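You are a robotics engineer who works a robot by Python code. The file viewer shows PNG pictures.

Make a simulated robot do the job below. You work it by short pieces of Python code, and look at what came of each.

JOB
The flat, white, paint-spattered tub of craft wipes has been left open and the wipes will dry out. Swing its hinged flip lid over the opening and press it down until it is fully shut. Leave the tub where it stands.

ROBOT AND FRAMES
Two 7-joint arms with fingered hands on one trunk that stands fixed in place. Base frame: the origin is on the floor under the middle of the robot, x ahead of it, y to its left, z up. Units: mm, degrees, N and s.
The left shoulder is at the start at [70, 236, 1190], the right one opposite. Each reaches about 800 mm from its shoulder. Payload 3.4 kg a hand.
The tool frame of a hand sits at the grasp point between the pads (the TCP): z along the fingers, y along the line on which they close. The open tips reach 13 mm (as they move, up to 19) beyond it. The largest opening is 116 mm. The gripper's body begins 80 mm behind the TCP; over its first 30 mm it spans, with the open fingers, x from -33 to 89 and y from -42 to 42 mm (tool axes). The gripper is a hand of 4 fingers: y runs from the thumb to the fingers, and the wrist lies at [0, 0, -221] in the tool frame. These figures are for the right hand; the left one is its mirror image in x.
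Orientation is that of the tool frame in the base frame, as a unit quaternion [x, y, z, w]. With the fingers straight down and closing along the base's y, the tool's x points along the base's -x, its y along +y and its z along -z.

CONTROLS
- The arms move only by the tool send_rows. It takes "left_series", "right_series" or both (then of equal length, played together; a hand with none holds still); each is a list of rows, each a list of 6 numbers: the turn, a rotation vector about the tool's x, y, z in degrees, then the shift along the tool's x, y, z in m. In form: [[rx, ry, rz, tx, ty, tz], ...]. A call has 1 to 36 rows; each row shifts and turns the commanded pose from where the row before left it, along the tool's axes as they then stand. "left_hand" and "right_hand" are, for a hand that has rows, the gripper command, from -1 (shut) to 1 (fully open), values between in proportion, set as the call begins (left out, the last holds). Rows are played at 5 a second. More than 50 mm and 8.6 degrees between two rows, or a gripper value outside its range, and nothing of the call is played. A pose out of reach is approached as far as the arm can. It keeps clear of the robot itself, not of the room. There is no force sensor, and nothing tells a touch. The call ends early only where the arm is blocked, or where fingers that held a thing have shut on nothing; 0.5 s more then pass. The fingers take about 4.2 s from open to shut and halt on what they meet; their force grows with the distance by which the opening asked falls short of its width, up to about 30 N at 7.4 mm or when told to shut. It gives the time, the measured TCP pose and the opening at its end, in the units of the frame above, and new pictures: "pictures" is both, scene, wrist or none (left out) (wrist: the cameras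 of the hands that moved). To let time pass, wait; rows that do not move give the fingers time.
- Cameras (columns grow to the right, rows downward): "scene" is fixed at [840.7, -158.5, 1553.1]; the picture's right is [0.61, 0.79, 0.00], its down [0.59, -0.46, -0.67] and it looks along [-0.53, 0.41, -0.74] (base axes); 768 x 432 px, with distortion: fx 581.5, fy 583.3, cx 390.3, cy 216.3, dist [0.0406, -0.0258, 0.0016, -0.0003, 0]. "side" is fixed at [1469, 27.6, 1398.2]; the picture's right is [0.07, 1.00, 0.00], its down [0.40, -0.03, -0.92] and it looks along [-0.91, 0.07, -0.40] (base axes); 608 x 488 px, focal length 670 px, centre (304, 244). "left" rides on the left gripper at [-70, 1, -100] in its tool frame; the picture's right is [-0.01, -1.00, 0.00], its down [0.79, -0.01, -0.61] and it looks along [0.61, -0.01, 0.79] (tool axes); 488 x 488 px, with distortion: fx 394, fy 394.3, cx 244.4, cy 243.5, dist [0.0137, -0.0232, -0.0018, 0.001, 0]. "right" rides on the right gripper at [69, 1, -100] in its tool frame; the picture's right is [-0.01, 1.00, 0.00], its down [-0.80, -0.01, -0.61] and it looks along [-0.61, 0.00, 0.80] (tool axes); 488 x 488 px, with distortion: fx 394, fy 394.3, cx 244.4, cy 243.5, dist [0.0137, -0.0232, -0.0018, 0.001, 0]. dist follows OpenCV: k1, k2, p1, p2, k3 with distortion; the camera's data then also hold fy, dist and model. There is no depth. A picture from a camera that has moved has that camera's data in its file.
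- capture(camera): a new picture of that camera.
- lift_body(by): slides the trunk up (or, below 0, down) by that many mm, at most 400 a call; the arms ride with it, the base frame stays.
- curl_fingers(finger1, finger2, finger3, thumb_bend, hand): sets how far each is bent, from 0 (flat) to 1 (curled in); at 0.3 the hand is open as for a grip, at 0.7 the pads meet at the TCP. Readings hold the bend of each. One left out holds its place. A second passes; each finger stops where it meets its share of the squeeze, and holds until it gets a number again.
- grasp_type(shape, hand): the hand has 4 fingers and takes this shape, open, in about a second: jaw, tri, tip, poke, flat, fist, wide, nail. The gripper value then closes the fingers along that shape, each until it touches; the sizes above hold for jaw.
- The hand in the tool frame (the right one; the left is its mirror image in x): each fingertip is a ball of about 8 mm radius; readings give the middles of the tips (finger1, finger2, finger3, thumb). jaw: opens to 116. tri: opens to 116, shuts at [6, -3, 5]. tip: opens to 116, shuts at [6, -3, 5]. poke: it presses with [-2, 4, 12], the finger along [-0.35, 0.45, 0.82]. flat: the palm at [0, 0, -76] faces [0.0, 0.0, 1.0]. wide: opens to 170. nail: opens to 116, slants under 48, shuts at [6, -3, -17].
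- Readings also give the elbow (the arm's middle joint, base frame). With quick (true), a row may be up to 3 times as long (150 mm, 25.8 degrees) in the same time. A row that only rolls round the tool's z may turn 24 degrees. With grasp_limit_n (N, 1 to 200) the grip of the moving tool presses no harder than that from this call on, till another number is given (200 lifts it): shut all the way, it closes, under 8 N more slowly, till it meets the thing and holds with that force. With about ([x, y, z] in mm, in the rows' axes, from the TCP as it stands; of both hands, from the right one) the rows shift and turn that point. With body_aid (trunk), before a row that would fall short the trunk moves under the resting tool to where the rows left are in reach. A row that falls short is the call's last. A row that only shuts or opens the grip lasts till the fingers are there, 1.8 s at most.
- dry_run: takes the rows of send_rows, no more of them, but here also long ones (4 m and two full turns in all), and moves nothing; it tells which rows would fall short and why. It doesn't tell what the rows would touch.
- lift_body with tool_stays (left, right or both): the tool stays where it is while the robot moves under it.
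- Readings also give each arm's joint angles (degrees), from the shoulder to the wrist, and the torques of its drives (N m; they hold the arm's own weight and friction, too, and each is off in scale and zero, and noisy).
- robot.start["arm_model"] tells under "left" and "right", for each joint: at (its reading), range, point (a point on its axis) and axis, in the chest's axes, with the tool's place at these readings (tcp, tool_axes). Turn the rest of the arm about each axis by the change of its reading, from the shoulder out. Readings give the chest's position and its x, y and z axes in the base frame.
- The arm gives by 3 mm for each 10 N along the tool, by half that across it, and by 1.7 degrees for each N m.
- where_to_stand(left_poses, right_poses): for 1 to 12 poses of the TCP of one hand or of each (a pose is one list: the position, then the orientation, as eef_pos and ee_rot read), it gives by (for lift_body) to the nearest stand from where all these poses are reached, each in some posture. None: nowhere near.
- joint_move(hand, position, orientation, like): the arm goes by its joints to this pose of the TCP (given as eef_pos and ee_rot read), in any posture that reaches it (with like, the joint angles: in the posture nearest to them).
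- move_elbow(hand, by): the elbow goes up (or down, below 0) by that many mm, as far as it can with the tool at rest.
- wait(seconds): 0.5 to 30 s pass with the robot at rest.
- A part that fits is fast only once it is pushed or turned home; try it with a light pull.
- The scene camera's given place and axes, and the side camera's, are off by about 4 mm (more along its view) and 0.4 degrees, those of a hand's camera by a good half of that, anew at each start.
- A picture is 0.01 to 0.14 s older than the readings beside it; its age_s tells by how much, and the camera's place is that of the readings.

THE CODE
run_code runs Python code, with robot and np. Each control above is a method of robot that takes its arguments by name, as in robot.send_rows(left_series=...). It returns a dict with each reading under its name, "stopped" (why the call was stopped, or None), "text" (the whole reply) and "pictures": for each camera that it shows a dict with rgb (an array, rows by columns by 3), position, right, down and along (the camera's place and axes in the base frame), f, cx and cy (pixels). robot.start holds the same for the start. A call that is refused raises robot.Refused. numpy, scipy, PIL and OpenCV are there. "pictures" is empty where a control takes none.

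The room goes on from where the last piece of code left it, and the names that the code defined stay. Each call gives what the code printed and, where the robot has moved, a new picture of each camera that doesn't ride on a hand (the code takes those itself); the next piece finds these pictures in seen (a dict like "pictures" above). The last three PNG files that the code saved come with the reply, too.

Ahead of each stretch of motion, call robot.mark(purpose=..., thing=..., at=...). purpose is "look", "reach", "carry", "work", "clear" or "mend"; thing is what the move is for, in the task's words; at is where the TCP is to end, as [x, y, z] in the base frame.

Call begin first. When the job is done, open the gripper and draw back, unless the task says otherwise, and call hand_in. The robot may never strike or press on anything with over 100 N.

Request:
begin()

```text
The code runs in /workdir/runs/start0.
time_s: 0.0
left_eef_pos: [381.6, 372.4, 1073.7]
left_ee_rot: [-0.002, 1.0, 0.0, -0.001]
left_gripper_width: 116.0
left_shape: jaw
left_bend: [0.3, 0.3, 0.3, 0.3]
left_fingertips: [[-19.6, 65.9, 4.9], [19.5, 65.4, 5.2], [19.0, -66.1, 4.7], [-18.7, -65.6, 4.8]]
left_joint angles: [-1.3, 107.2, 12.6, 116.7, -69.7, 91.8, -60.8]
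left_joint torques: [5.14, 8.51, 4.91, -0.5, -0.08, 0.07, 0.06]
left_elbow: [100.6, 495.0, 1273.5]
right_eef_pos: [555.4, -122.5, 1077.9]
right_ee_rot: [0.0, 1.0, -0.001, 0.0]
right_gripper_width: 115.7
right_shape: jaw
right_bend: [0.3, 0.3, 0.3, 0.3]
right_fingertips: [[18.4, 66.1, 4.6], [-18.9, 66.6, 5.3], [-18.5, -65.6, 4.9], [19.3, -65.8, 4.6]]
right_joint angles: [89.5, 21.4, -67.7, 69.4, -98.7, 110.4, 136.3]
right_joint torques: [17.0, 0.33, 4.98, 0.55, 0.01, 0.08, -0.02]
right_elbow: [335.6, -311.1, 1198.2]
trunk travel left (down, up): [-696.0, 244.0]
chest position: [4.2, 0.7, 1189.0]
chest axes: [[1.0, 0.0004, -0.0027], [-0.0004, 1.0, -0.001], [0.0027, 0.001, 1.0]]
at 0 s; pictures: scene, side
```

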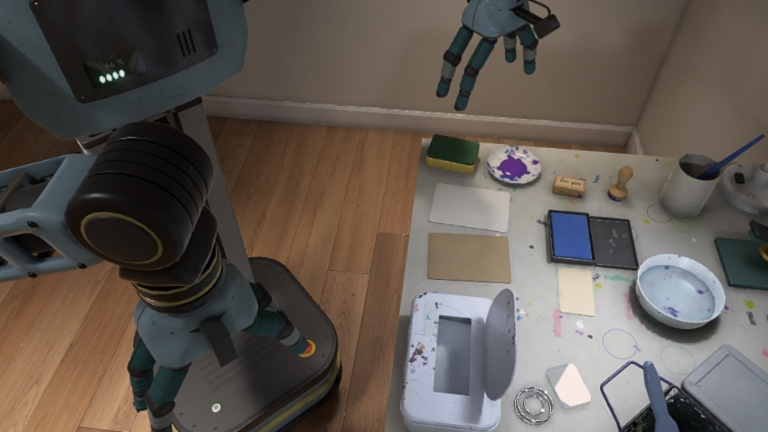

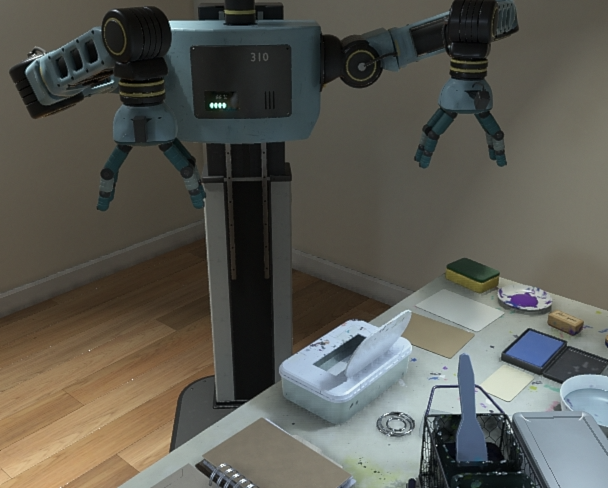

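```python
from PIL import Image
import cv2
print(robot.start.keys())
P={}
for c in ['scene','side','left','right']:
    r=robot.capture(camera=c)
    P[c]=r['pictures'][c]
    print(c,{k:v for k,v in P[c].items() if k!='rgb'})
def crop(p,box,s,name):
    im=Image.fromarray(p['rgb']).crop(box)
    im=im.resize((im.width*s,im.height*s),Image.BICUBIC); im.save(name)
crop(P['scene'],(380,270,560,432),6,'a.png')
crop(P['side'],(260,290,440,440),6,'b.png')
Image.fromarray(np.hstack([P['left']['rgb'],P['right']['rgb']])).save('c.png')
print(robot.start['arm_model'])
```

```text
dict_keys(['stopped', 'text', 'time_s', 'left_eef_pos', 'left_ee_rot', 'left_gripper_width', 'left_shape', 'left_bend', 'left_fingertips', 'left_joint angles', 'left_joint torques', 'left_elbow', 'right_eef_pos', 'right_ee_rot', 'right_gripper_width', 'right_shape', 'right_bend', 'right_fingertips', 'right_joint angles', 'right_joint torques', 'right_elbow', 'trunk travel left (down, up)', 'chest position', 'chest axes', 'pictures', 'arm_model'])
scene {'position': array([ 840.7, -158.5, 1553.1]), 'right': array([0.6143, 0.789 , 0.    ]), 'down': array([ 0.5876, -0.4575, -0.6673]), 'along': array([-0.5266,  0.41  , -0.7447]), 'f': 581.5, 'cx': 390.3, 'cy': 216.3, 'fy': 583.3, 'dist': array([ 0.0406, -0.0258,  0.0016, -0.0003,  0.    ]), 'model': 'radial', 'age_s': 0.11}
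side {'position': array([1469. ,   27.6, 1398.2]), 'right': array([0.0745, 0.9972, 0.    ]), 'down': array([ 0.3986, -0.0298, -0.9166]), 'along': array([-0.9141,  0.0683, -0.3997]), 'f': 670.4, 'cx': 304.0, 'cy': 244.0, 'age_s': 0.112}
left {'position': array([ 449.2,  373.8, 1170.6]), 'right': array([ 0.0123, -0.9999,  0.0026]), 'down': array([-0.7939, -0.0082,  0.6081]), 'along': array([-0.608 , -0.0095, -0.7939]), 'f': 394.0, 'cx': 244.4, 'cy': 243.5, 'fy': 394.3, 'dist': array([ 0.0137, -0.0232, -0.0018,  0.001 ,  0.    ]), 'model': 'radial', 'age_s': 0.121}
right {'position': array([ 487.2, -121.3, 1178. ]), 'right': array([ 0.0082,  1.    , -0.004 ]), 'down': array([ 0.7953, -0.004 ,  0.6061]), 'along': array([ 0.6061, -0.0081, -0.7954]), 'f': 394.0, 'cx': 244.4, 'cy': 243.5, 'fy': 394.3, 'dist': array([ 0.0137, -0.0232, -0.0018,  0.001 ,  0.    ]), 'model': 'radial', 'age_s': 0.124}
{'left': {'at': [-1.31, 107.22, 12.63, 116.71, -69.68, 91.84, -60.76], 'range': [[-66.0, 170.0], [-23.0, 147.0], [-147.0, 147.0], [2.0, 144.0], [-164.0, 164.0], [-115.0, 115.0], [-172.0, 172.0]], 'point': [[66.8, 168.0, 0.4], [66.8, 234.9, 0.5], [67.3, 313.2, 24.9], [96.6, 494.2, 87.1], [194.1, 470.5, 100.6], [374.2, 369.9, 107.9], [374.4, 370.0, 52.9]], 'axis': [[0.0, -1.0, -0.001], [0.9998, 0.0, -0.0202], [-0.006, -0.9549, -0.2969], [0.1998, 0.2898, -0.936], [-0.8726, 0.4872, -0.0354], [0.4874, 0.8732, 0.0033], [-0.0045, -0.0013, 1.0]], 'slides': [False, False, False, False, False, False, False], 'tcp': [375.2, 370.2, -113.5], 'tool_axes': [[-1.0, -0.0013, -0.0045], [-0.0013, 1.0, 0.0013], [0.0045, 0.0013, -1.0]]}, 'right': {'at': [89.49, 21.42, -67.7, 69.38, -98.71, 110.39, 136.26], 'range': [[-66.0, 170.0], [-23.0, 147.0], [-147.0, 147.0], [2.0, 144.0], [-164.0, 164.0], [-115.0, 115.0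], [-172.0, 172.0]], 'point': [[66.8, -170.4, 0.1], [66.8, -237.3, 0.0], [143.2, -267.3, -0.5], [331.2, -312.5, 9.2], [415.5, -265.2, 39.3], [548.9, -125.4, 111.9], [549.1, -125.4, 56.9]], 'axis': [[0.0, -1.0, -0.001], [-0.0063, 0.001, -1.0], [0.9309, -0.3651, -0.0063], [-0.1327, -0.3542, 0.9257], [0.6462, 0.6772, 0.3518], [-0.7227, 0.6911, -0.0028], [0.0045, 0.0007, -1.0]], 'slides': [False, False, False, False, False, False, False], 'tcp': [549.9, -125.3, -109.5], 'tool_axes': [[-1.0, -0.0004, -0.0045], [-0.0004, 1.0, 0.0007], [0.0045, 0.0007, -1.0]]}}
at 0 s; pictures: a.png, b.png, c.png
```

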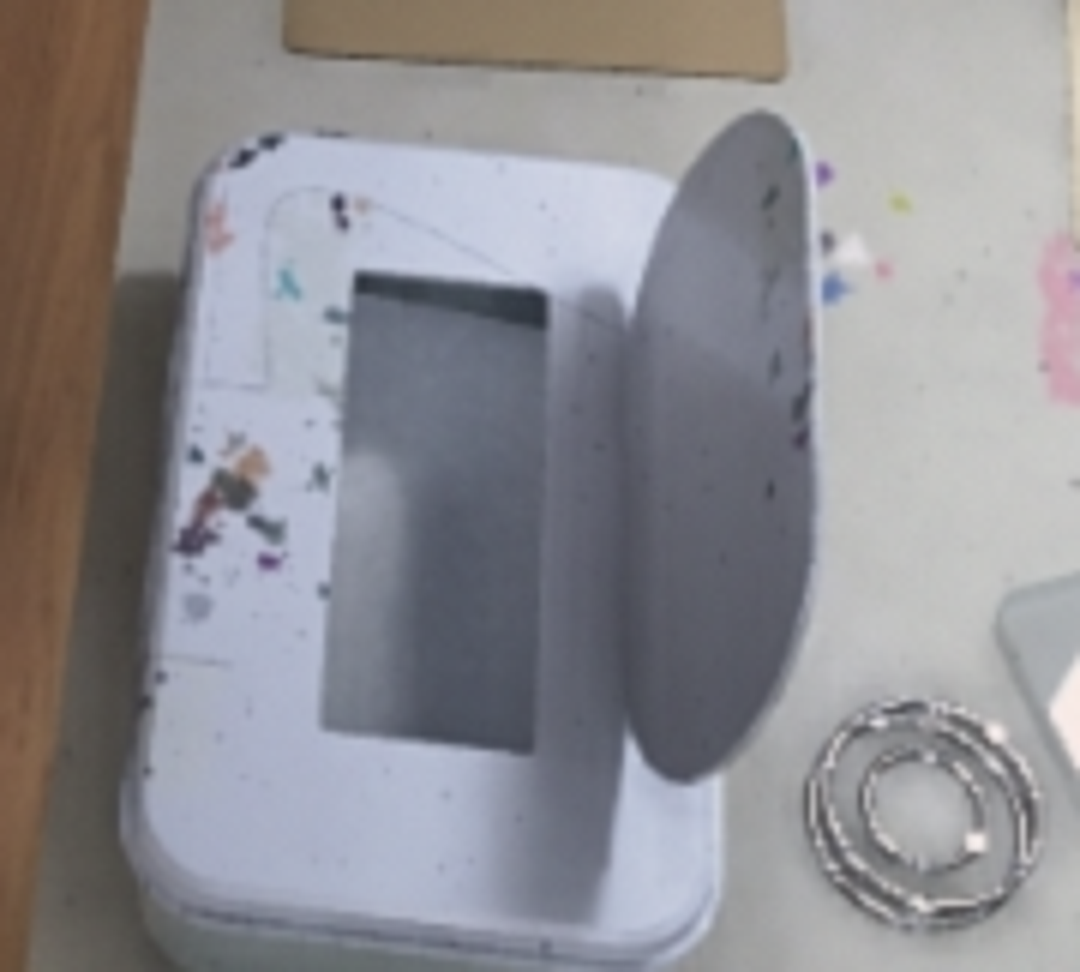

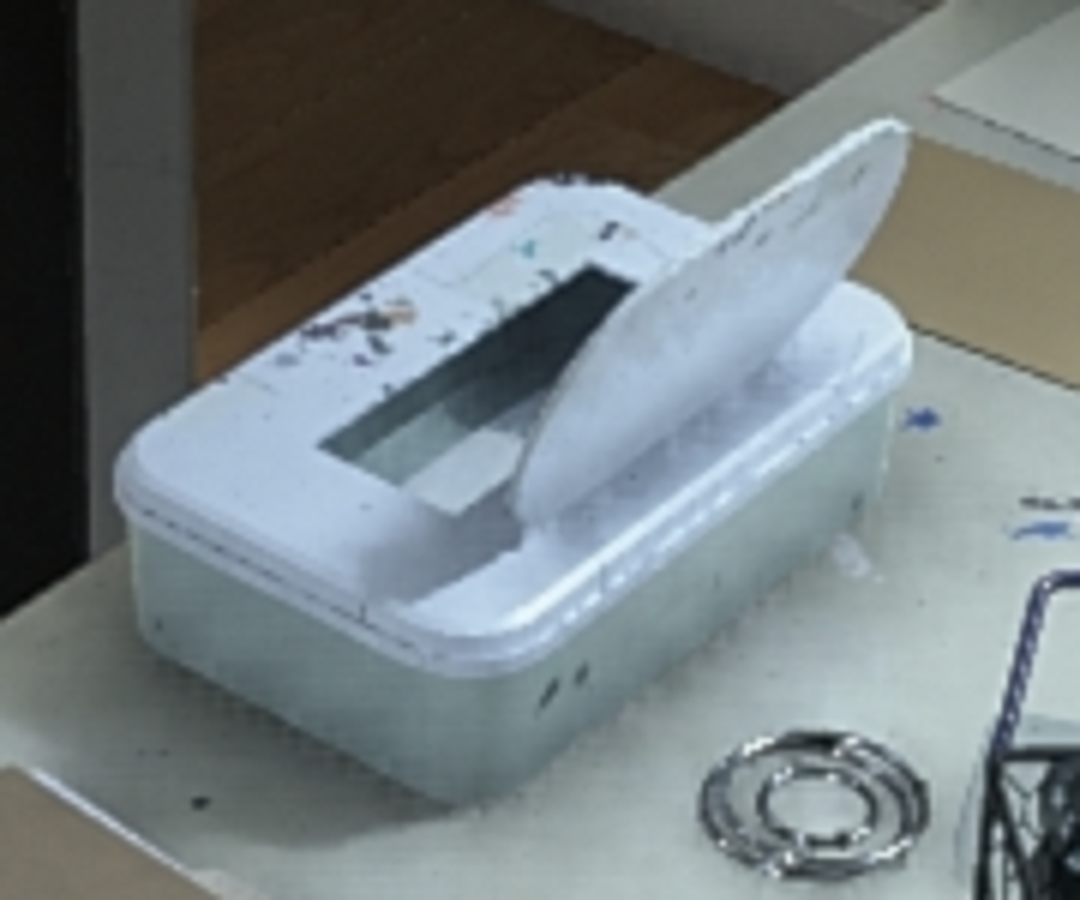

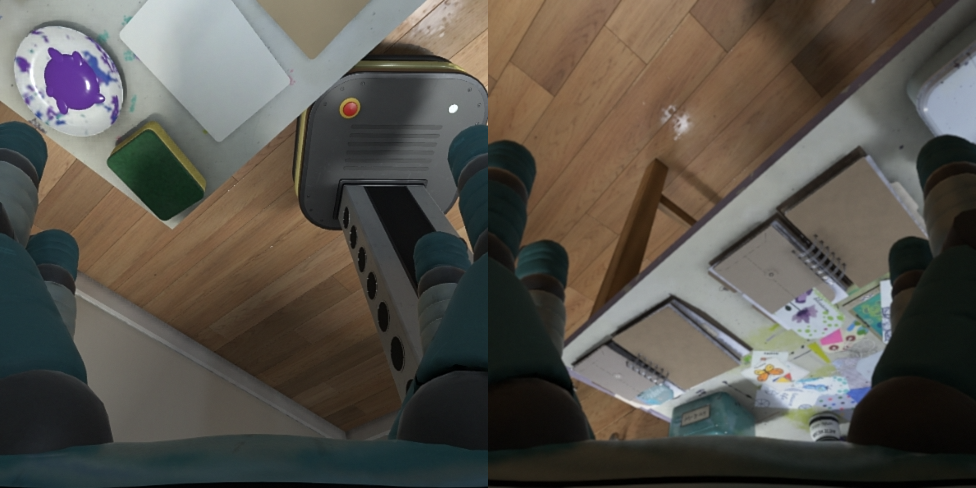

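```python
def ray(p,uv):
    K=np.array([[p['f'],0,p['cx']],[0,p.get('fy',p['f']),p['cy']],[0,0,1]])
    d=p.get('dist',np.zeros(5))
    n=cv2.undistortPoints(np.array([[uv]],float),K,np.array(d,float))[0,0]
    v=n[0]*p['right']+n[1]*p['down']+p['along']
    return np.array(p['position'],float),v/np.linalg.norm(v)
def proj(p,X):
    X=np.atleast_2d(X).astype(float)
    K=np.array([[p['f'],0,p['cx']],[0,p.get('fy',p['f']),p['cy']],[0,0,1]])
    Rm=np.array([p['right'],p['down'],p['along']])
    c=(X-p['position'])@Rm.T
    return cv2.projectPoints(c,np.zeros(3),np.zeros(3),K,np.array(p.get('dist',np.zeros(5)),float))[0][:,0]
def tri(rs):
    A=np.zeros((3,3));b=np.zeros(3)
    for o,v in rs:
        M=np.eye(3)-np.outer(v,v);A+=M;b+=M@o
    X=np.linalg.solve(A,b)
    return X,[np.linalg.norm(np.cross(X-o,v)) for o,v in rs]
def onz(p,uv,z):
    o,v=ray(p,uv);return o+v*(z-o[2])/v[2]
sc=lambda x,y:(380+(x+.5)/6-.5,270+(y+.5)/6-.5)
sd=lambda x,y:(260+(x+.5)/6-.5,290+(y+.5)/6-.5)
np.set_printoptions(precision=1,suppress=True)
for n,a,b in [('farleft',(357,270),(590,263)),('nearleft',(322,730),(319,446)),('nearright',(533,754),(455,517)),('black',(340,210),(609,231)),('teal',(287,283),(527,247)),('orange',(250,462),(400,314)),('pink',(216,228),(503,207)),('ring',(922,812),(815,805)),('blue',(833,290),(922,418)),('lidtop',(775,113),(900,122))]:
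    print(n,*tri([ray(P['scene'],sc(*a)),ray(P['side'],sd(*b))]))
```

```text
farleft [516.1 187.1 815.4] [np.float64(1.831698969537779), np.float64(1.831698969537821)]
nearleft [600.7 103.5 815.5] [np.float64(2.782433324579743), np.float64(2.782433324579709)]
nearright [634.  135.7 815.6] [np.float64(1.6820055128716014), np.float64(1.682005512871502)]
black [500.7 194.8 816.2] [np.float64(1.7953433596114041), np.float64(1.7953433596112633)]
teal [509.  170.4 817.1] [np.float64(1.8722330651899306), np.float64(1.872233065190018)]
orange [540.9 131.7 817.1] [np.float64(1.6707749675199557), np.float64(1.6707749675198553)]
pink [486.  166.8 816.7] [np.float64(1.7475869790836591), np.float64(1.747586979083743)]
ring [685.3 219.2 762.6] [np.float64(1.6866731855675392), np.float64(1.6866731855674753)]
blue [593.8 268.2 815.7] [np.float64(4.45886790416982), np.float64(4.458867904169792)]
lidtop [576.  256.  890.1] [np.float64(2.1195667194353156), np.float64(2.119566719435421)]
at 0 s; pictures: none, as the robot has not moved
```

```python
from scipy.optimize import least_squares
cs=[onz(P['scene'],sc(*a),816) for a in [(357,270),(549,290),(533,754),(322,730)]]
print(np.array(cs))
C=np.mean(cs,0)
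u=(cs[3]-cs[0]+cs[2]-cs[1]);u/=np.linalg.norm(u);v=np.cross([0,0,1],u)
print(C,np.degrees(np.arctan2(u[1],u[0])))
ez=np.array([0,0,1.])
loc=lambda X:np.array([(X-C)@u,(X-C)@v,X[2]-C[2]])
for a in [(200,200),(300,135),(640,172),(715,860),(600,945),(200,895),(145,780),(628,400),(626,650)]:
    print(a,loc(onz(P['scene'],sc(*a),816)))
for a in [(530,182),(600,182),(860,285),(903,330),(520,625),(430,628),(140,480),(140,430)]:
    print(a,loc(onz(P['side'],sd(*a),816)))
oA=[(760,110),(720,135),(680,185),(650,255),(633,330),(626,420),(624,520),(625,620),(630,700),(648,760),(685,783),(725,765),(770,712),(803,630),(817,540),(821,440),(820,330),(817,220),(807,150),(787,118)]
oB=[(893,119),(850,137),(790,177),(720,225),(650,278),(590,335),(550,395),(525,455),(513,500),(525,527),(910,140),(900,190),(875,240),(835,290),(780,345),(720,395),(650,450),(580,500)]
def onplane(p,uv,v0,ang):
    o,d=ray(p,uv); w=-np.cos(ang)*v+np.sin(ang)*ez; n=np.cross(u,w); H=C+v0*v
    X=o+d*((H-o)@n)/(d@n); return np.array([(X-H)@u,(X-H)@w])
def res(q):
    v0,ang,cu,cw,a,b,n=q
    pts=np.array([onplane(P['scene'],sc(*x),v0,ang) for x in oA]+[onplane(P['side'],sd(*x),v0,ang) for x in oB])
    r=((np.abs(pts[:,0]-cu)/a)**n+(np.abs(pts[:,1]-cw)/b)**n)**(1/n)
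    return (r-1)*np.hypot(pts[:,0]-cu,pts[:,1]-cw)
s=least_squares(res,[42,1.8,0,40,80,40,2.3]);print(np.round(s.x,2).tolist(),np.degrees(s.x[1]),s.fun)
for x in oA: print(onplane(P['scene'],sc(*x),*s.x[:2]),end='')
print()
for x in oB: print(onplane(P['side'],sd(*x),*s.x[:2]),end='')
```

```text
[[516.9 184.9 816. ]
 [550.  218.3 816. ]
 [634.5 133.7 816. ]
 [601.7 100.4 816. ]]
[575.8 159.3 816. ] -44.959783861924365
(200, 200) [-75.1 -63.8   0. ]
(300, 135) [-97.6 -40.5   0. ]
(640, 172) [-97.2  45.2   0. ]
(715, 860) [78.7 63.3  0. ]
(600, 945) [100.5  38.9   0. ]
(200, 895) [100.4 -46.8   0. ]
(145, 780) [ 76.3 -61.3   0. ]
(628, 400) [-31.8  43.1   0. ]
(626, 650) [32.3 43.5  0. ]
(530, 182) [-88.3 -61.5   0. ]
(600, 182) [-101.4  -46.2    0. ]
(860, 285) [-102.6   41.3    0. ]
(903, 330) [-90.7  62.7   0. ]
(520, 625) [81.2 64.5  0. ]
(430, 628) [96.2 48.9  0. ]
(140, 480) [ 95.6 -45.5   0. ]
(140, 430) [ 78.9 -60.7   0. ]
[44.28, 1.91, -4.31, 44.67, 80.88, 47.21, 2.82] 109.20668570401378 [-5.9 -4.3 -3.3 -0.3  2.4  1.9  1.4  1.   1.5 -0.  -0.4  1.2  0.8  1.3
  0.1 -1.  -0.9 -0.3 -1.  -4.4  0.8  0.8 -0.4 -0.1  1.9  4.   0.3 -2.7
 -4.2 -0.9 -0.6  5.5  6.5  1.4 -2.6 -3.5 -1.8 -1.1]
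[-75.3  65.4][-80.6  45.3][-78.8  24.3][-67.9   8.3][-51.5  -0.6][-28.4  -3.7][-2.1 -3.9][23.8 -2.6][44.5  0.6][62.4 10. ][74.6 27.8][77.8 46.1][74.3 66. ][62.6 80.6][45.6 87.3][23.8 90.1][-2.3 90.9][-30.2  90.9][-50.9  87.2][-65.1  78.3]
[-61.4  85.4][-38.1  91.1][-11.1  91.5][18.7 91.3][46.  88.6][66. 81.][74.  65.4][73.8 44.5][69.8 25.9][56.1  7.1][-80.3  68.1][-90.3  44.5][-89.4  26.2][-77.4  13.9][-56.3   5.2][-30.5   1.5][-0.4 -0.7][30. -0.]
at 0 s; pictures: none, as the robot has not moved
```

```python
from scipy.spatial.transform import Rotation as R, Slerp
pairs=[((357,270),(590,263)),((322,730),(319,446)),((340,210),(609,231)),((287,283),(527,247)),((250,462),(400,314)),((216,228),(503,207))]
off=np.mean([onz(P['scene'],sc(*a),816)-onz(P['side'],sd(*b),816) for a,b in pairs],0);print(off)
side0=dict(P['side']);P['side']=dict(side0);P['side']['position']=side0['position']+off
s=least_squares(res,[42,1.8,0,40,80,40,2.3]);print(np.round(s.x,2).tolist(),np.degrees(s.x[1]),s.fun)
for n,a,b in [('spatula top',(648,362),(464,354)),('handle',(602,385),(433,387))]:
    X,e=tri([ray(P['scene'],a),ray(P['side'],b)]);print(n,X,loc(X),e)
W=lambda a,b,c:C+a*u+b*v+c*ez
R0=R.from_matrix(np.array([-u,v,-ez]).T)
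lean=lambda d:R.from_rotvec([0,-np.radians(d),0])*R0
print(lean(12).apply([0,0,1]))
def mkrows(p,r,poses):
    rows=[]
    for q,s_ in poses:
        rows.append(list(map(float,np.r_[(r.inv()*s_).as_rotvec(degrees=True),r.inv().apply(q-p)/1000])));p,r=q,s_
    return rows
cp=np.array(robot.start['left_eef_pos']);cr=R.from_quat(robot.start['left_ee_rot'])
def bez(pts,t):
    pts=[np.array(x,float) for x in pts]
    while len(pts)>1: pts=[a*(1-t)+b*t for a,b in zip(pts,pts[1:])]
    return pts[0]
A=W(-5,108,84)
N=22
sl=Slerp([0,1],R.concatenate([cr,lean(12)]))
ts=[(1-np.cos(np.pi*(i+1)/N))/2 for i in range(N)]
path1=[(bez([cp,cp+[100,-40,0],W(-15,122,190),A],t),sl(min(1,t*1.1))) for t in ts]
rows1=mkrows(cp,cr,path1)
print(A,[round(np.linalg.norm(r[3:])*1000) for r in rows1])
print(robot.dry_run(left_series=rows1)['text'])
```

```text
[ 2.7 -3.9 -0. ]
[43.48, 1.91, -1.26, 45.71, 80.32, 46.93, 2.9] 109.150319568236 [-3.9 -2.1 -1.6  0.1  2.1  1.4  0.9  0.1 -0.1 -2.1 -2.3 -0.4 -0.6  0.6
  0.4 -0.2  0.1  0.9  0.5 -2.8 -1.1 -0.4 -1.1 -1.   1.2  4.3  1.9 -0.5
 -2.   1.  -2.3  4.1  5.2  0.6 -2.3 -2.5 -0.7  0.3]
spatula top [764.5 280.9 930.5] [ 47.6 219.3 114.5] [np.float64(0.8667129131233403), np.float64(0.866712913123291)]
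handle [741.  253.1 865.7] [ 50.6 183.1  49.7] [np.float64(2.2090670041658798), np.float64(2.20906700416596)]
[ 0.2  0.  -1. ]
[648.6 239.3 900. ] [2, 5, 8, 12, 16, 19, 22, 25, 28, 29, 29, 28, 27, 25, 22, 19, 16, 14, 11, 8, 5, 2]
left hand would fall short: row 15, 16, 17, 18, 19, 20 (row 15: joint 1, 2 at its end (1 is at the shoulder); short by 19.0 mm and 3.0 degrees; another posture of the arm reaches the last pose; with body_aid the robot looks for a place from which the rows are in reach)
left fingertips at the last pose, as now bent (base frame): [[706.0, 271.0, 909.0], [680.0, 298.0, 903.0], [589.0, 205.0, 883.0], [615.0, 178.0, 889.0]]
at 0 s; pictures: scene, side
```

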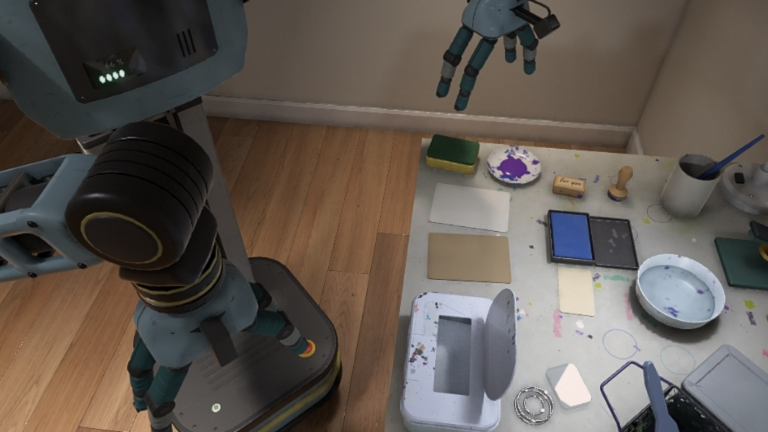

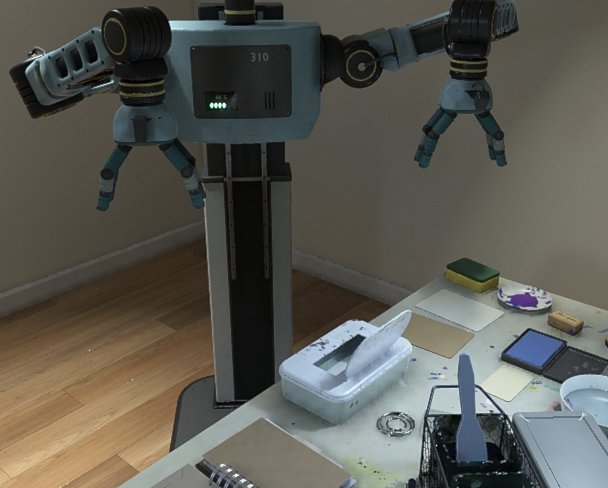

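```python
def arcpose(th,rad,rot,uu=0,gap=0):
    t=np.radians(th);w=-np.cos(t)*v+np.sin(t)*ez;n=np.sin(t)*v+np.cos(t)*ez
    tip=W(uu,43.5,0)+rad*w+(11+gap)*n
    return tip-rot.apply([0,-8,5]),rot
for L in [12,20,28]:
  for nm,c1,c2 in [('high',[100,-40,0],W(-15,122,190)),('low',[60,-25,-80],W(-40,135,130))]:
    N=18;sl=Slerp([0,1],R.concatenate([cr,lean(L)]))
    ts=[(i+1)/N for i in range(N)]
    pa=[(bez([cp,cp+c1,c2,A],t),sl(min(1,t*1.1))) for t in ts]
    pa+=[arcpose(th,72,lean(L*th/110)) for th in np.linspace(110,0,12)]
    print(L,nm,robot.dry_run(left_series=mkrows(cp,cr,pa))['text'])
```

```text
12 high left hand would fall short: row 14, 15, 16, 17, 18, 22, 24, 25, 26, 27, 28, 29, 30 (row 14: joint 1, 2 at its end (1 is at the shoulder); short by 21.0 mm and 3.0 degrees; another posture of the arm reaches the last pose; with body_aid the robot looks for a place from which the rows are in reach)
left fingertips at the last pose, as now bent (base frame): [[619.0, 176.0, 828.0], [592.0, 203.0, 828.0], [499.0, 110.0, 827.0], [526.0, 83.0, 827.0]]
12 low left hand would fall short: row 14, 15, 16, 17, 18, 23, 25, 26, 27, 28, 29, 30 (row 14: joint 1, 2 at its end (1 is at the shoulder); short by 17.0 mm and 2.0 degrees; another posture of the arm reaches the last pose; with body_aid the robot looks for a place from which the rows are in reach)
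left fingertips at the last pose, as now bent (base frame): [[619.0, 177.0, 828.0], [592.0, 204.0, 828.0], [499.0, 110.0, 827.0], [526.0, 83.0, 827.0]]
20 high left hand would fall short: row 15, 16, 17, 18, 21, 23, 24, 25, 26, 27, 28, 29, 30 (row 15: joint 1, 2 at its end (1 is at the shoulder); short by 9.0 mm and 1.0 degrees; another posture of the arm reaches the last pose; with body_aid the robot looks for a place from which the rows are in reach)
left fingertips at the last pose, as now bent (base frame): [[619.0, 177.0, 828.0], [592.0, 204.0, 828.0], [499.0, 110.0, 827.0], [526.0, 83.0, 828.0]]
20 low left hand would fall short: row 15, 16, 17, 18, 21, 23, 24, 25, 26, 27, 28, 29, 30 (row 15: joint 1, 2 at its end (1 is at the shoulder); short by 10.0 mm and 1.0 degrees; another posture of the arm reaches the last pose; with body_aid the robot looks for a place from which the rows are in reach)
left fingertips at the last pose, as now bent (base frame): [[619.0, 177.0, 828.0], [593.0, 204.0, 828.0], [499.0, 110.0, 827.0], [526.0, 83.0, 828.0]]
28 high left hand would fall short: row 17, 18, 20, 22, 23, 24, 25, 26, 27, 28, 29, 30 (row 17: joint 1, 2 at its end (1 is at the shoulder); short by 14.0 mm and 1.0 degrees; another posture of the arm reaches the last pose; with body_aid the robot looks for a place from which the rows are in reach)
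left fingertips at the last pose, as now bent (base frame): [[619.0, 176.0, 828.0], [592.0, 203.0, 828.0], [499.0, 110.0, 828.0], [526.0, 83.0, 828.0]]
28 low left hand would fall short: row 17, 18, 19, 22, 23, 24, 25, 26, 27, 28, 29, 30 (row 17: joint 1, 2 at its end (1 is at the shoulder); short by 14.0 mm and 1.0 degrees; another posture of the arm reaches the last pose; with body_aid the robot looks for a place from which the rows are in reach)
left fingertips at the last pose, as now bent (base frame): [[620.0, 177.0, 828.0], [593.0, 203.0, 828.0], [499.0, 110.0, 828.0], [526.0, 83.0, 828.0]]
at 0 s; pictures: scene, side
```

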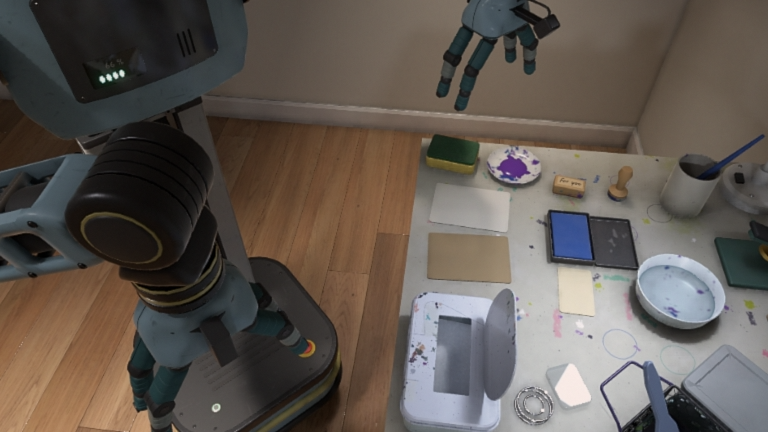

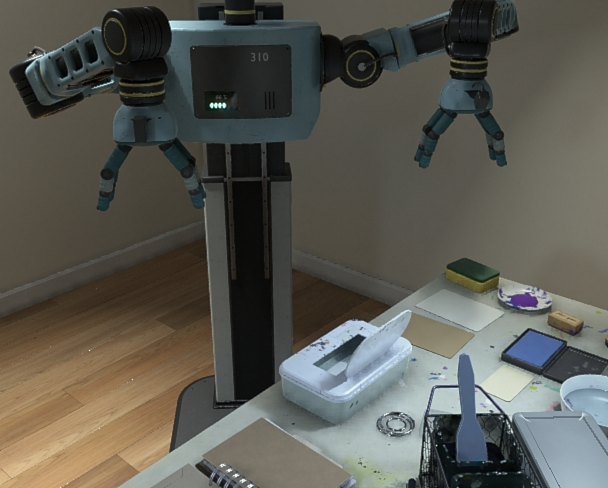

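```python
M=robot.start['arm_model']['left'];chp=np.array(robot.start['chest position']);cha=np.array(robot.start['chest axes']).T
def fk(q):
    Rr=np.eye(3);t=np.zeros(3);el=None
    for i in range(7):
        p=np.array(M['point'][i]);a=np.array(M['axis'][i]);a=a/np.linalg.norm(a)
        if i==3: el=Rr@p+t
        Ri=R.from_rotvec(a*np.radians(q[i]-M['at'][i])).as_matrix()
        t=t+Rr@(p-Ri@p);Rr=Rr@Ri
    return chp+cha@(Rr@np.array(M['tcp'])+t),R.from_matrix(cha@Rr@np.array(M['tool_axes']).T),chp+cha@el
q0=np.array(M['at']);lo,hi=np.array(M['range']).T
def ik(p,r,like,w=np.ones(7)*0.01):
    f=lambda q:np.r_[fk(q)[0]-p,(fk(q)[1].inv()*r).as_rotvec(degrees=True)*4,(q-like)*w]
    s=least_squares(f,np.clip(like,lo+3,hi-3),bounds=(lo+2,hi-2));return s.x,np.linalg.norm(s.fun[:6])
B=np.array([590,290,1010.]);rB=lean(12)
for j1 in [45,60,75]:
    like=np.array([j1,40,60,70,-80,90,-60.]);q,e=ik(B,rB,like,np.array([.2,0,0,0,0,0,0])+.001)
    print(j1,q,e,fk(q)[2])
    for t in np.linspace(0,1,6):
        p,r,el=fk(q0+(q-q0)*t);print('   ',p,np.round(r.apply([0,0,1]),2).tolist(),el)
    for p,r in [(A,lean(12))]+[arcpose(th,72,lean(12*th/110)) for th in (90,45,0)]:
        q,e=ik(p,r,q);print('  >',p,q,round(e,2))
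```

```text
45 [  55.6   28.1  -23.    80.6 -140.6  113.  -118.4] 0.1719345469977204 [ 289.2  354.8 1071.8]
    [ 378.9  370.9 1074.1] [0.0, 0.0, -1.0] [ 100.8  495.  1275.3]
    [ 412.5  425.2 1061.9] [0.14, -0.04, -0.99] [  97.3  509.  1203.4]
    [ 448.   446.6 1030.6] [0.2, -0.07, -0.98] [ 122.7  500.3 1135.5]
    [493.3 427.2 999.3] [0.21, -0.09, -0.97] [ 171.4  469.7 1085.6]
    [544.6 371.  988.3] [0.2, -0.08, -0.98] [ 231.8  419.8 1063.4]
    [ 590.   290.  1009.9] [0.21, -0.0, -0.98] [ 289.2  354.8 1071.8]
  > [648.6 239.3 900. ] [  57.1   16.4  -30.5   56.  -147.8   92.5 -120.8] 0.0
  > [619.  203.5 893.9] [  52.5   15.6  -31.5   65.2 -148.2   97.8 -114.7] 0.0
  > [581.3 165.2 880.2] [  48.9   13.2  -33.    70.6 -148.   103.5 -109.1] 0.0
  > [561.3 144.8 832. ] [  46.4   10.   -35.    65.4 -148.4  101.2 -108.3] 0.0
60 [  60.    34.9  -33.7   80.5 -129.7  108.1 -113.1] 2.5166487595982985e-05 [ 284.8  379.2 1093. ]
    [ 378.9  370.9 1074.1] [0.0, 0.0, -1.0] [ 100.8  495.  1275.3]
    [ 409.3  421.  1059.2] [0.12, -0.06, -0.99] [  96.1  508.7 1209.1]
    [ 443.8  437.7 1027.3] [0.17, -0.11, -0.98] [ 120.   502.9 1146.7]
    [489.3 416.3 997.4] [0.18, -0.13, -0.97] [ 167.2  477.8 1101.5]
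    [541.5 362.8 988.1] [0.18, -0.1, -0.98] [ 226.8  435.6 1082.6]
    [ 590.  290. 1010.] [0.21, -0.0, -0.98] [ 284.8  379.2 1093. ]
  > [648.6 239.3 900. ] [  60.6   20.9  -41.4   56.  -137.7   89.5 -116.8] 0.0
  > [619.  203.5 893.9] [  56.6   20.8  -42.2   65.2 -137.8   94.2 -110. ] 0.0
  > [581.3 165.2 880.2] [  53.5   18.7  -43.5   70.6 -137.1   99.6 -103.9] 0.0
  > [561.3 144.8 832. ] [  50.8   15.1  -45.7   65.3 -137.5   97.5 -103.4] 0.0
75 [  75.    45.6  -60.6   80.5 -109.9   95.8 -105.9] 2.6787195243778884e-05 [ 276.5  413.7 1148.5]
    [ 378.9  370.9 1074.1] [0.0, 0.0, -1.0] [ 100.8  495.  1275.3]
    [ 404.8  412.8 1053.4] [0.09, -0.1, -0.99] [  93.3  508.2 1217.7]
    [ 439.1  418.9 1019.3] [0.14, -0.18, -0.97] [ 116.   505.8 1164.5]
    [485.8 390.6 991.7] [0.15, -0.21, -0.97] [ 162.9  488.  1130.3]
    [538.5 341.6 986. ] [0.15, -0.15, -0.98] [ 221.3  456.5 1124.3]
    [ 590.  290. 1010.] [0.21, -0.0, -0.98] [ 276.5  413.7 1148.5]
  > [648.6 239.3 900. ] [  70.9   27.8  -66.5   56.  -116.8   81.  -110.4] 0.0
  > [619.  203.5 893.9] [  68.9   28.6  -67.4   65.2 -117.1   84.5 -102.5] 0.0
  > [581.3 165.2 880.2] [  66.9   27.1  -68.5   70.6 -115.9   88.8  -95.9] 0.0
  > [561.3 144.8 832. ] [  63.4   22.6  -70.4   65.3 -115.7   87.3  -95.8] 0.0
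at 0 s; pictures: none, as the robot has not moved
```

```python
B=np.array([580,305,1005.])
q,e=ik(B,rB,np.array([64,40,-43,80,-122,104,-110.]),np.array([.2,0,0,0,0,0,0])+.001);print(q,e)
robot.mark(purpose='reach',thing='flip lid of the wipes tub',at=A.tolist())
r=robot.joint_move(hand='left',position=B.tolist(),orientation=rB.as_quat().tolist(),like=q.tolist())
print(r['text'])
pl=robot.capture(camera='left')['pictures']['left'];Image.fromarray(pl['rgb']).save('a.png')
```

```text
[  64.    44.1  -44.7   83.4 -118.6  101.9 -109.4] 5.827764937136993e-06
time_s: 3.0
left_eef_pos: [581.0, 304.4, 1005.6]
left_ee_rot: [0.377, 0.92, 0.04, 0.097]
left_gripper_width: 116.0
left_shape: jaw
left_bend: [0.3, 0.3, 0.3, 0.3]
left_fingertips: [[-19.6, 65.9, 4.9], [19.5, 65.4, 5.2], [19.0, -66.1, 4.7], [-18.7, -65.6, 4.8]]
left_joint angles: [64.6, 45.1, -46.0, 84.5, -117.4, 101.3, -108.2]
left_joint torques: [10.8, 2.35, 4.66, 2.53, -0.06, -0.01, 0.09]
left_elbow: [266.5, 415.0, 1118.1]
right_eef_pos: [555.4, -122.7, 1077.9]
right_ee_rot: [-0.001, 1.0, -0.001, -0.001]
right_gripper_width: 115.7
right_shape: jaw
right_bend: [0.3, 0.3, 0.3, 0.3]
right_fingertips: [[18.4, 66.1, 4.6], [-18.9, 66.6, 5.3], [-18.5, -65.6, 4.9], [19.3, -65.8, 4.6]]
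right_joint angles: [89.5, 21.4, -67.7, 69.6, -98.7, 110.5, 136.4]
right_joint torques: [17.03, 0.5, 4.77, 0.55, 0.0, 0.03, -0.01]
right_elbow: [337.4, -311.8, 1198.6]
trunk travel left (down, up): [-696.0, 244.0]
chest position: [4.4, 0.8, 1190.1]
chest axes: [[1.0, 0.0, -0.0034], [0.0, 1.0, -0.0007], [0.0034, 0.0007, 1.0]]
at 3 s; pictures: scene, side, a.png
```

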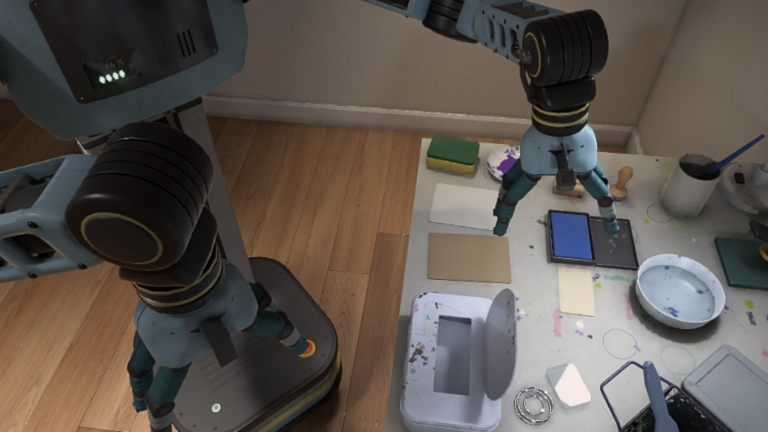

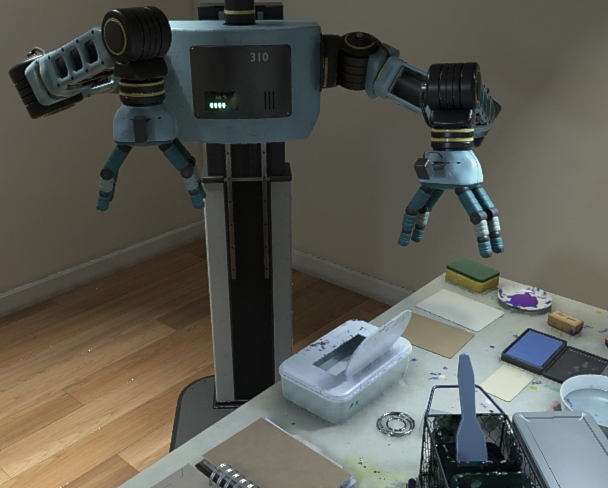

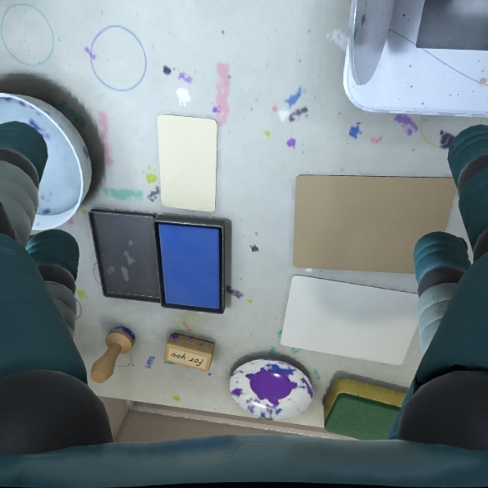

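```python
X,e=tri([ray(pl,(417,46.5)),ray(P['scene'],sc(549,290))]);print(X,loc(X),e, loc(onz(pl,(417,46.5),816)))
cp=np.array(r['left_eef_pos']);cr=R.from_quat(r['left_ee_rot'])
tips=cp+cr.apply(r['left_fingertips'])
print(proj(P['scene'],tips),proj(side0,tips))
print(loc(cp))
A=W(0,112,80)
N=21;sl=Slerp([0,1],R.concatenate([cr,lean(12)]))
ts=[(i+1)/N for i in range(N)];ts=[0.5*t+0.5*(1-np.cos(np.pi*t))/2 for t in ts]
path2=[(bez([cp,W(-20,122,165),A],t),sl(t)) for t in ts]
for i,(p,q_) in enumerate(path2):
    y=66-58*min(1,(i+1)/21);print(i,loc(p+q_.apply([19,-y,5])),loc(p+q_.apply([-19,y,5])))
pa=path2+[arcpose(th,72,lean(12*th/110)) for th in np.linspace(110,0,12)]
print(robot.dry_run(left_series=mkrows(cp,cr,pa))['text'])
```

```text
[553.5 214.8 823. ] [-55.   23.5   7. ] [np.float64(0.7220903468620902), np.float64(0.7220903468620519)] [-54.9  22.6   0. ]
[[611.3 229.5]
 [605.7 209.6]
 [499.9 211.7]
 [500.8 230.5]] [[482.  253.6]
 [493.9 249.1]
 [414.3 238.5]
 [401.5 242.5]]
[-98.8 106.3 189.6]
0 [-111.6   45.4  171.3] [-76.3 170.4 195.5]
1 [-106.8   49.1  169.9] [-71.3 168.6 193.3]
2 [-101.3   52.9  168.1] [-65.7 166.8 190.7]
3 [-95.2  56.7 165.8] [-59.5 165.2 187.6]
4 [-88.8  60.5 163. ] [-52.9 163.5 184. ]
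5 [-82.   64.3 159.6] [-46.1 161.8 179.7]
6 [-75.2  68.  155.6] [-39.1 160.1 174.9]
7 [-68.3  71.6 150.9] [-32.1 158.2 169.4]
8 [-61.7  75.  145.7] [-25.3 156.2 163.4]
9 [-55.3  78.3 139.9] [-18.8 153.9 156.8]
10 [-49.3  81.4 133.6] [-12.7 151.6 149.6]
11 [-43.8  84.3 126.9] [ -7.1 149.  142.1]
12 [-38.8  87.  119.9] [ -2.  146.2 134.3]
13 [-34.4  89.5 112.7] [  2.5 143.3 126.4]
14 [-30.5  91.9 105.6] [  6.4 140.2 118.4]
15 [-27.3  94.2  98.6] [  9.8 137.  110.6]
16 [-24.5  96.4  91.9] [ 12.6 133.7 103.1]
17 [-22.3  98.5  85.7] [ 14.9 130.3  96.1]
18 [-20.5 100.6  80.1] [ 16.8 127.   89.7]
19 [-19.  102.8  75.2] [ 18.3 123.7  84. ]
20 [-18.  105.   71.1] [ 19.4 120.4  79.1]
every row is in reach
left fingertips at the last pose, as now bent (base frame): [[620.0, 179.0, 826.0], [593.0, 206.0, 826.0], [499.0, 113.0, 826.0], [526.0, 86.0, 826.0]]
at 3 s; pictures: scene, side
```

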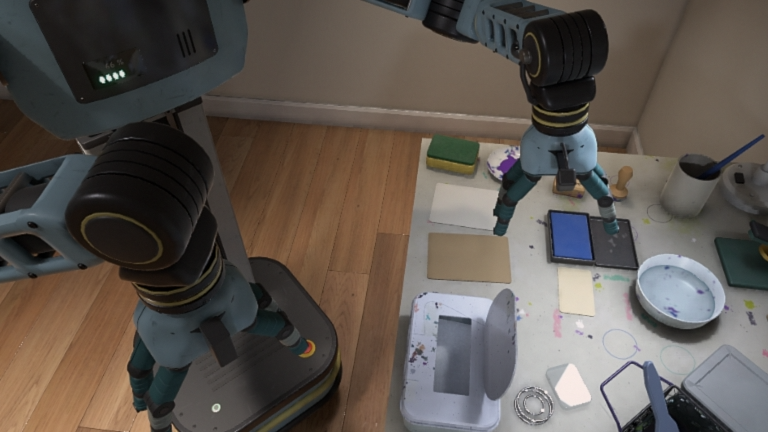

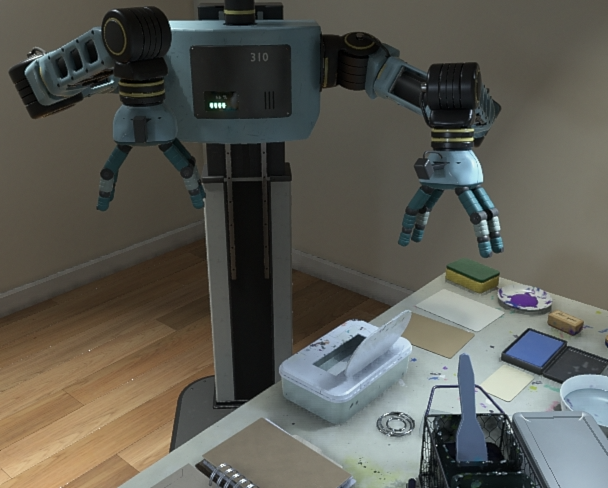

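```python
robot.mark(purpose='reach',thing='flip lid of the wipes tub',at=A.tolist())
r=robot.send_rows(left_series=mkrows(cp,cr,path2),left_hand=-1,pictures='wrist')
print(r['text']);print(A,loc(np.array(r['left_eef_pos'])))
pl2=r['pictures']['left'];crop(pl2,(0,0,488,488),2,'a.png')
ps=robot.capture(camera='side')['pictures']['side'];crop(ps,(260,220,480,440),4,'b.png')
```

```text
time_s: 7.9
left_eef_pos: [654.9, 238.3, 895.3]
left_ee_rot: [0.382, 0.918, 0.038, 0.095]
left_gripper_width: 0.3
left_shape: jaw
left_bend: [0.7, 0.71, 0.71, 0.7]
left_fingertips: [[-19.2, 8.0, 5.5], [18.8, 6.1, 4.0], [18.6, -5.7, 4.4], [-18.7, -4.8, 4.9]]
left_joint angles: [66.3, 24.5, -55.7, 54.1, -125.7, 84.1, -113.5]
left_joint torques: [12.23, 0.79, 3.8, 2.75, -0.12, -0.14, 0.06]
left_elbow: [315.4, 325.7, 1101.8]
right_eef_pos: [556.6, -124.4, 1076.9]
right_ee_rot: [0.0, 1.0, -0.001, -0.001]
right_gripper_width: 115.7
right_shape: jaw
right_bend: [0.3, 0.3, 0.3, 0.3]
right_fingertips: [[18.4, 66.1, 4.6], [-18.9, 66.6, 5.3], [-18.5, -65.6, 4.9], [19.3, -65.8, 4.6]]
right_joint angles: [89.5, 21.5, -67.7, 69.7, -98.7, 110.5, 136.5]
right_joint torques: [16.92, 0.5, 4.97, 0.45, 0.02, 0.04, -0.02]
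right_elbow: [336.9, -311.6, 1199.5]
left joints allow a turn about the tool's z of: [60.0, -300.0]
trunk travel left (down, up): [-696.0, 244.0]
chest position: [4.7, 0.3, 1190.1]
chest axes: [[1.0, 0.0, -0.0037], [0.0, 1.0, -0.0003], [0.0037, 0.0003, 1.0]]
[654.9 238.6 896. ] [  0.2 111.8  79.3]
at 8 s; pictures: scene, side, a.png, b.png
```

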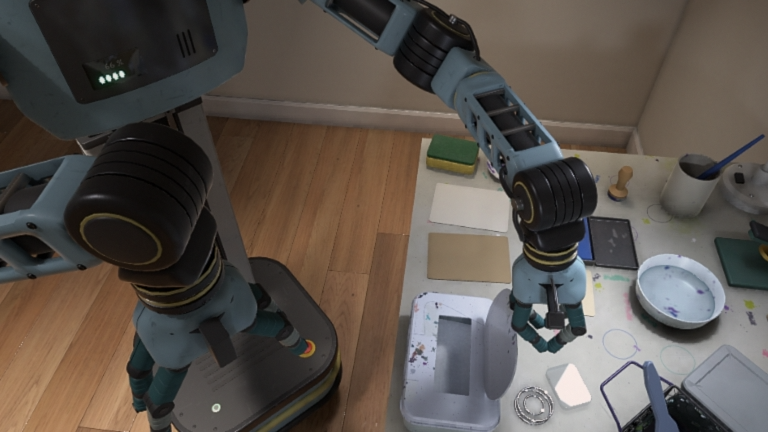

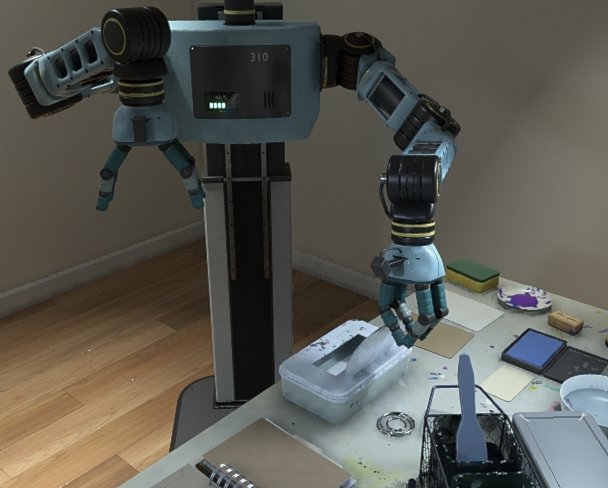

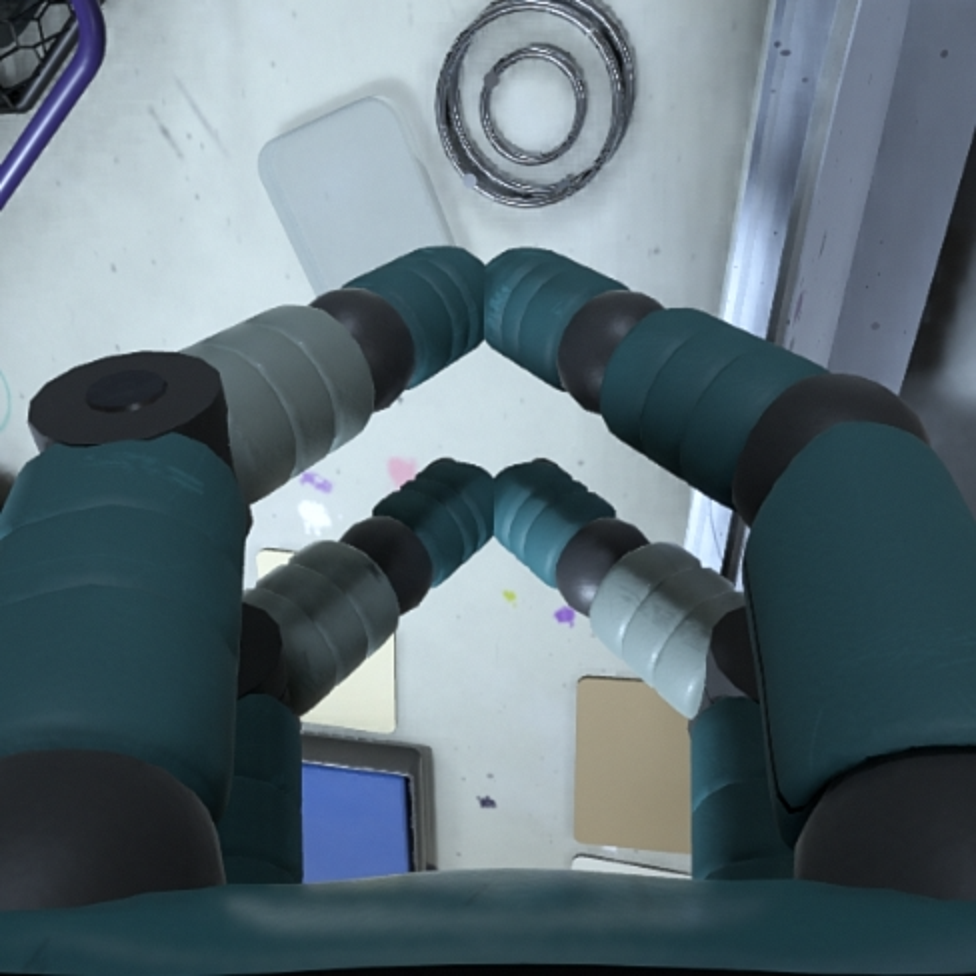

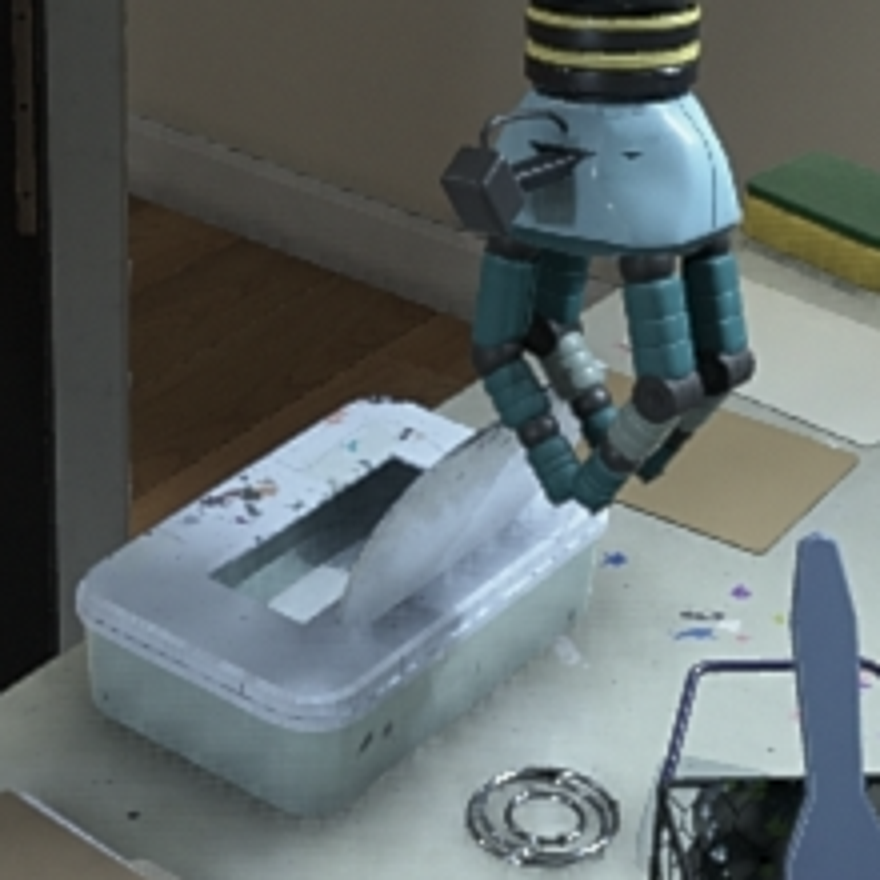

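```python
cp=np.array(r['left_eef_pos']);cr=R.from_quat(r['left_ee_rot'])
h=lambda x,y:((x+.5)/2-.5,(y+.5)/2-.5)
for nm,px,x in [('tip',(522,290),-19),('dj',(612,350),-19),('mj',(828,465),-19),('tip2',(524,492),19),('dj2',(600,565),19)]:
    o,d=ray(pl2,h(*px));o=cr.inv().apply(o-cp);d=cr.inv().apply(d);print(nm,o+d*(x-o[0])/d[0])
def onv(p,uv,vv):
    o,d=ray(p,uv);return loc(o+d*(vv-(o-C)@v)/(d@v))
print('cam',loc(pl2['position']))
print('opening edge',onv(pl2,h(976,130),23.5),onv(pl2,h(903,390),23.5))
for px in [(862,0),(822,375),(912,0),(835,370),(790,330),(770,0),(718,310)]:
    print(px,[loc(onz(pl2,h(*px),z)) for z in (818,904)])
print('ring',tri([ray(pl2,h(534,103)),ray(P['scene'],sc(922,812)),ray(side0,sd(815,805))]))
im=cv2.resize(pl2['rgb'],None,fx=2,fy=2,interpolation=cv2.INTER_CUBIC)
v0,ang,cu,cw,a_,b_,n_=s.x
w=-np.cos(ang)*v+np.sin(ang)*ez
for t in np.linspace(0,2*np.pi,120):
    X=C+v0*v+(cu+a_*np.sign(np.cos(t))*abs(np.cos(t))**(2/n_))*u+(cw+b_*np.sign(np.sin(t))*abs(np.sin(t))**(2/n_))*w
    q=proj(pl2,X)[0]*2+.5
    if np.all(np.abs(q)<1500):cv2.circle(im,(int(q[0]),int(q[1])),2,(255,0,0) if np.sin(t)>0 else (255,255,0),-1)
Image.fromarray(im).save('a.png')
```

```text
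tip [-19.   -6.   15.4]
dj [-19.  -17.5  -4.2]
mj [-19.  -37.5 -30.6]
tip2 [19.  -7.5 13.7]
dj2 [ 19.  -19.2  -5.6]
cam [ 53.4  96.  187. ]
opening edge [40.6 23.5  0.6] [-15.2  23.5   1. ]
(862, 0) [array([62.7, 50.9,  2. ]), array([58.4, 71.9, 88. ])]
(822, 375) [array([-12.3,  42.6,   2. ]), array([18.2, 67.4, 88. ])]
(912, 0) [array([62.8, 41.9,  2. ]), array([58.4, 67. , 88. ])]
(835, 370) [array([-10.9,  40. ,   2. ]), array([19., 66., 88.])]
(790, 330) [array([-2. , 51.8,  2. ]), array([23.7, 72.4, 88. ])]
(770, 0) [array([62.5, 68. ,  2. ]), array([58.3, 81. , 88. ])]
(718, 310) [array([ 1.8, 68.6,  2. ]), array([25.8, 81.3, 88. ])]
ring (array([687.4, 216.5, 765.5]), [np.float64(2.9496926155180874), np.float64(1.2713802660155296), np.float64(3.478839860762463)])
at 8 s; pictures: a.png
```

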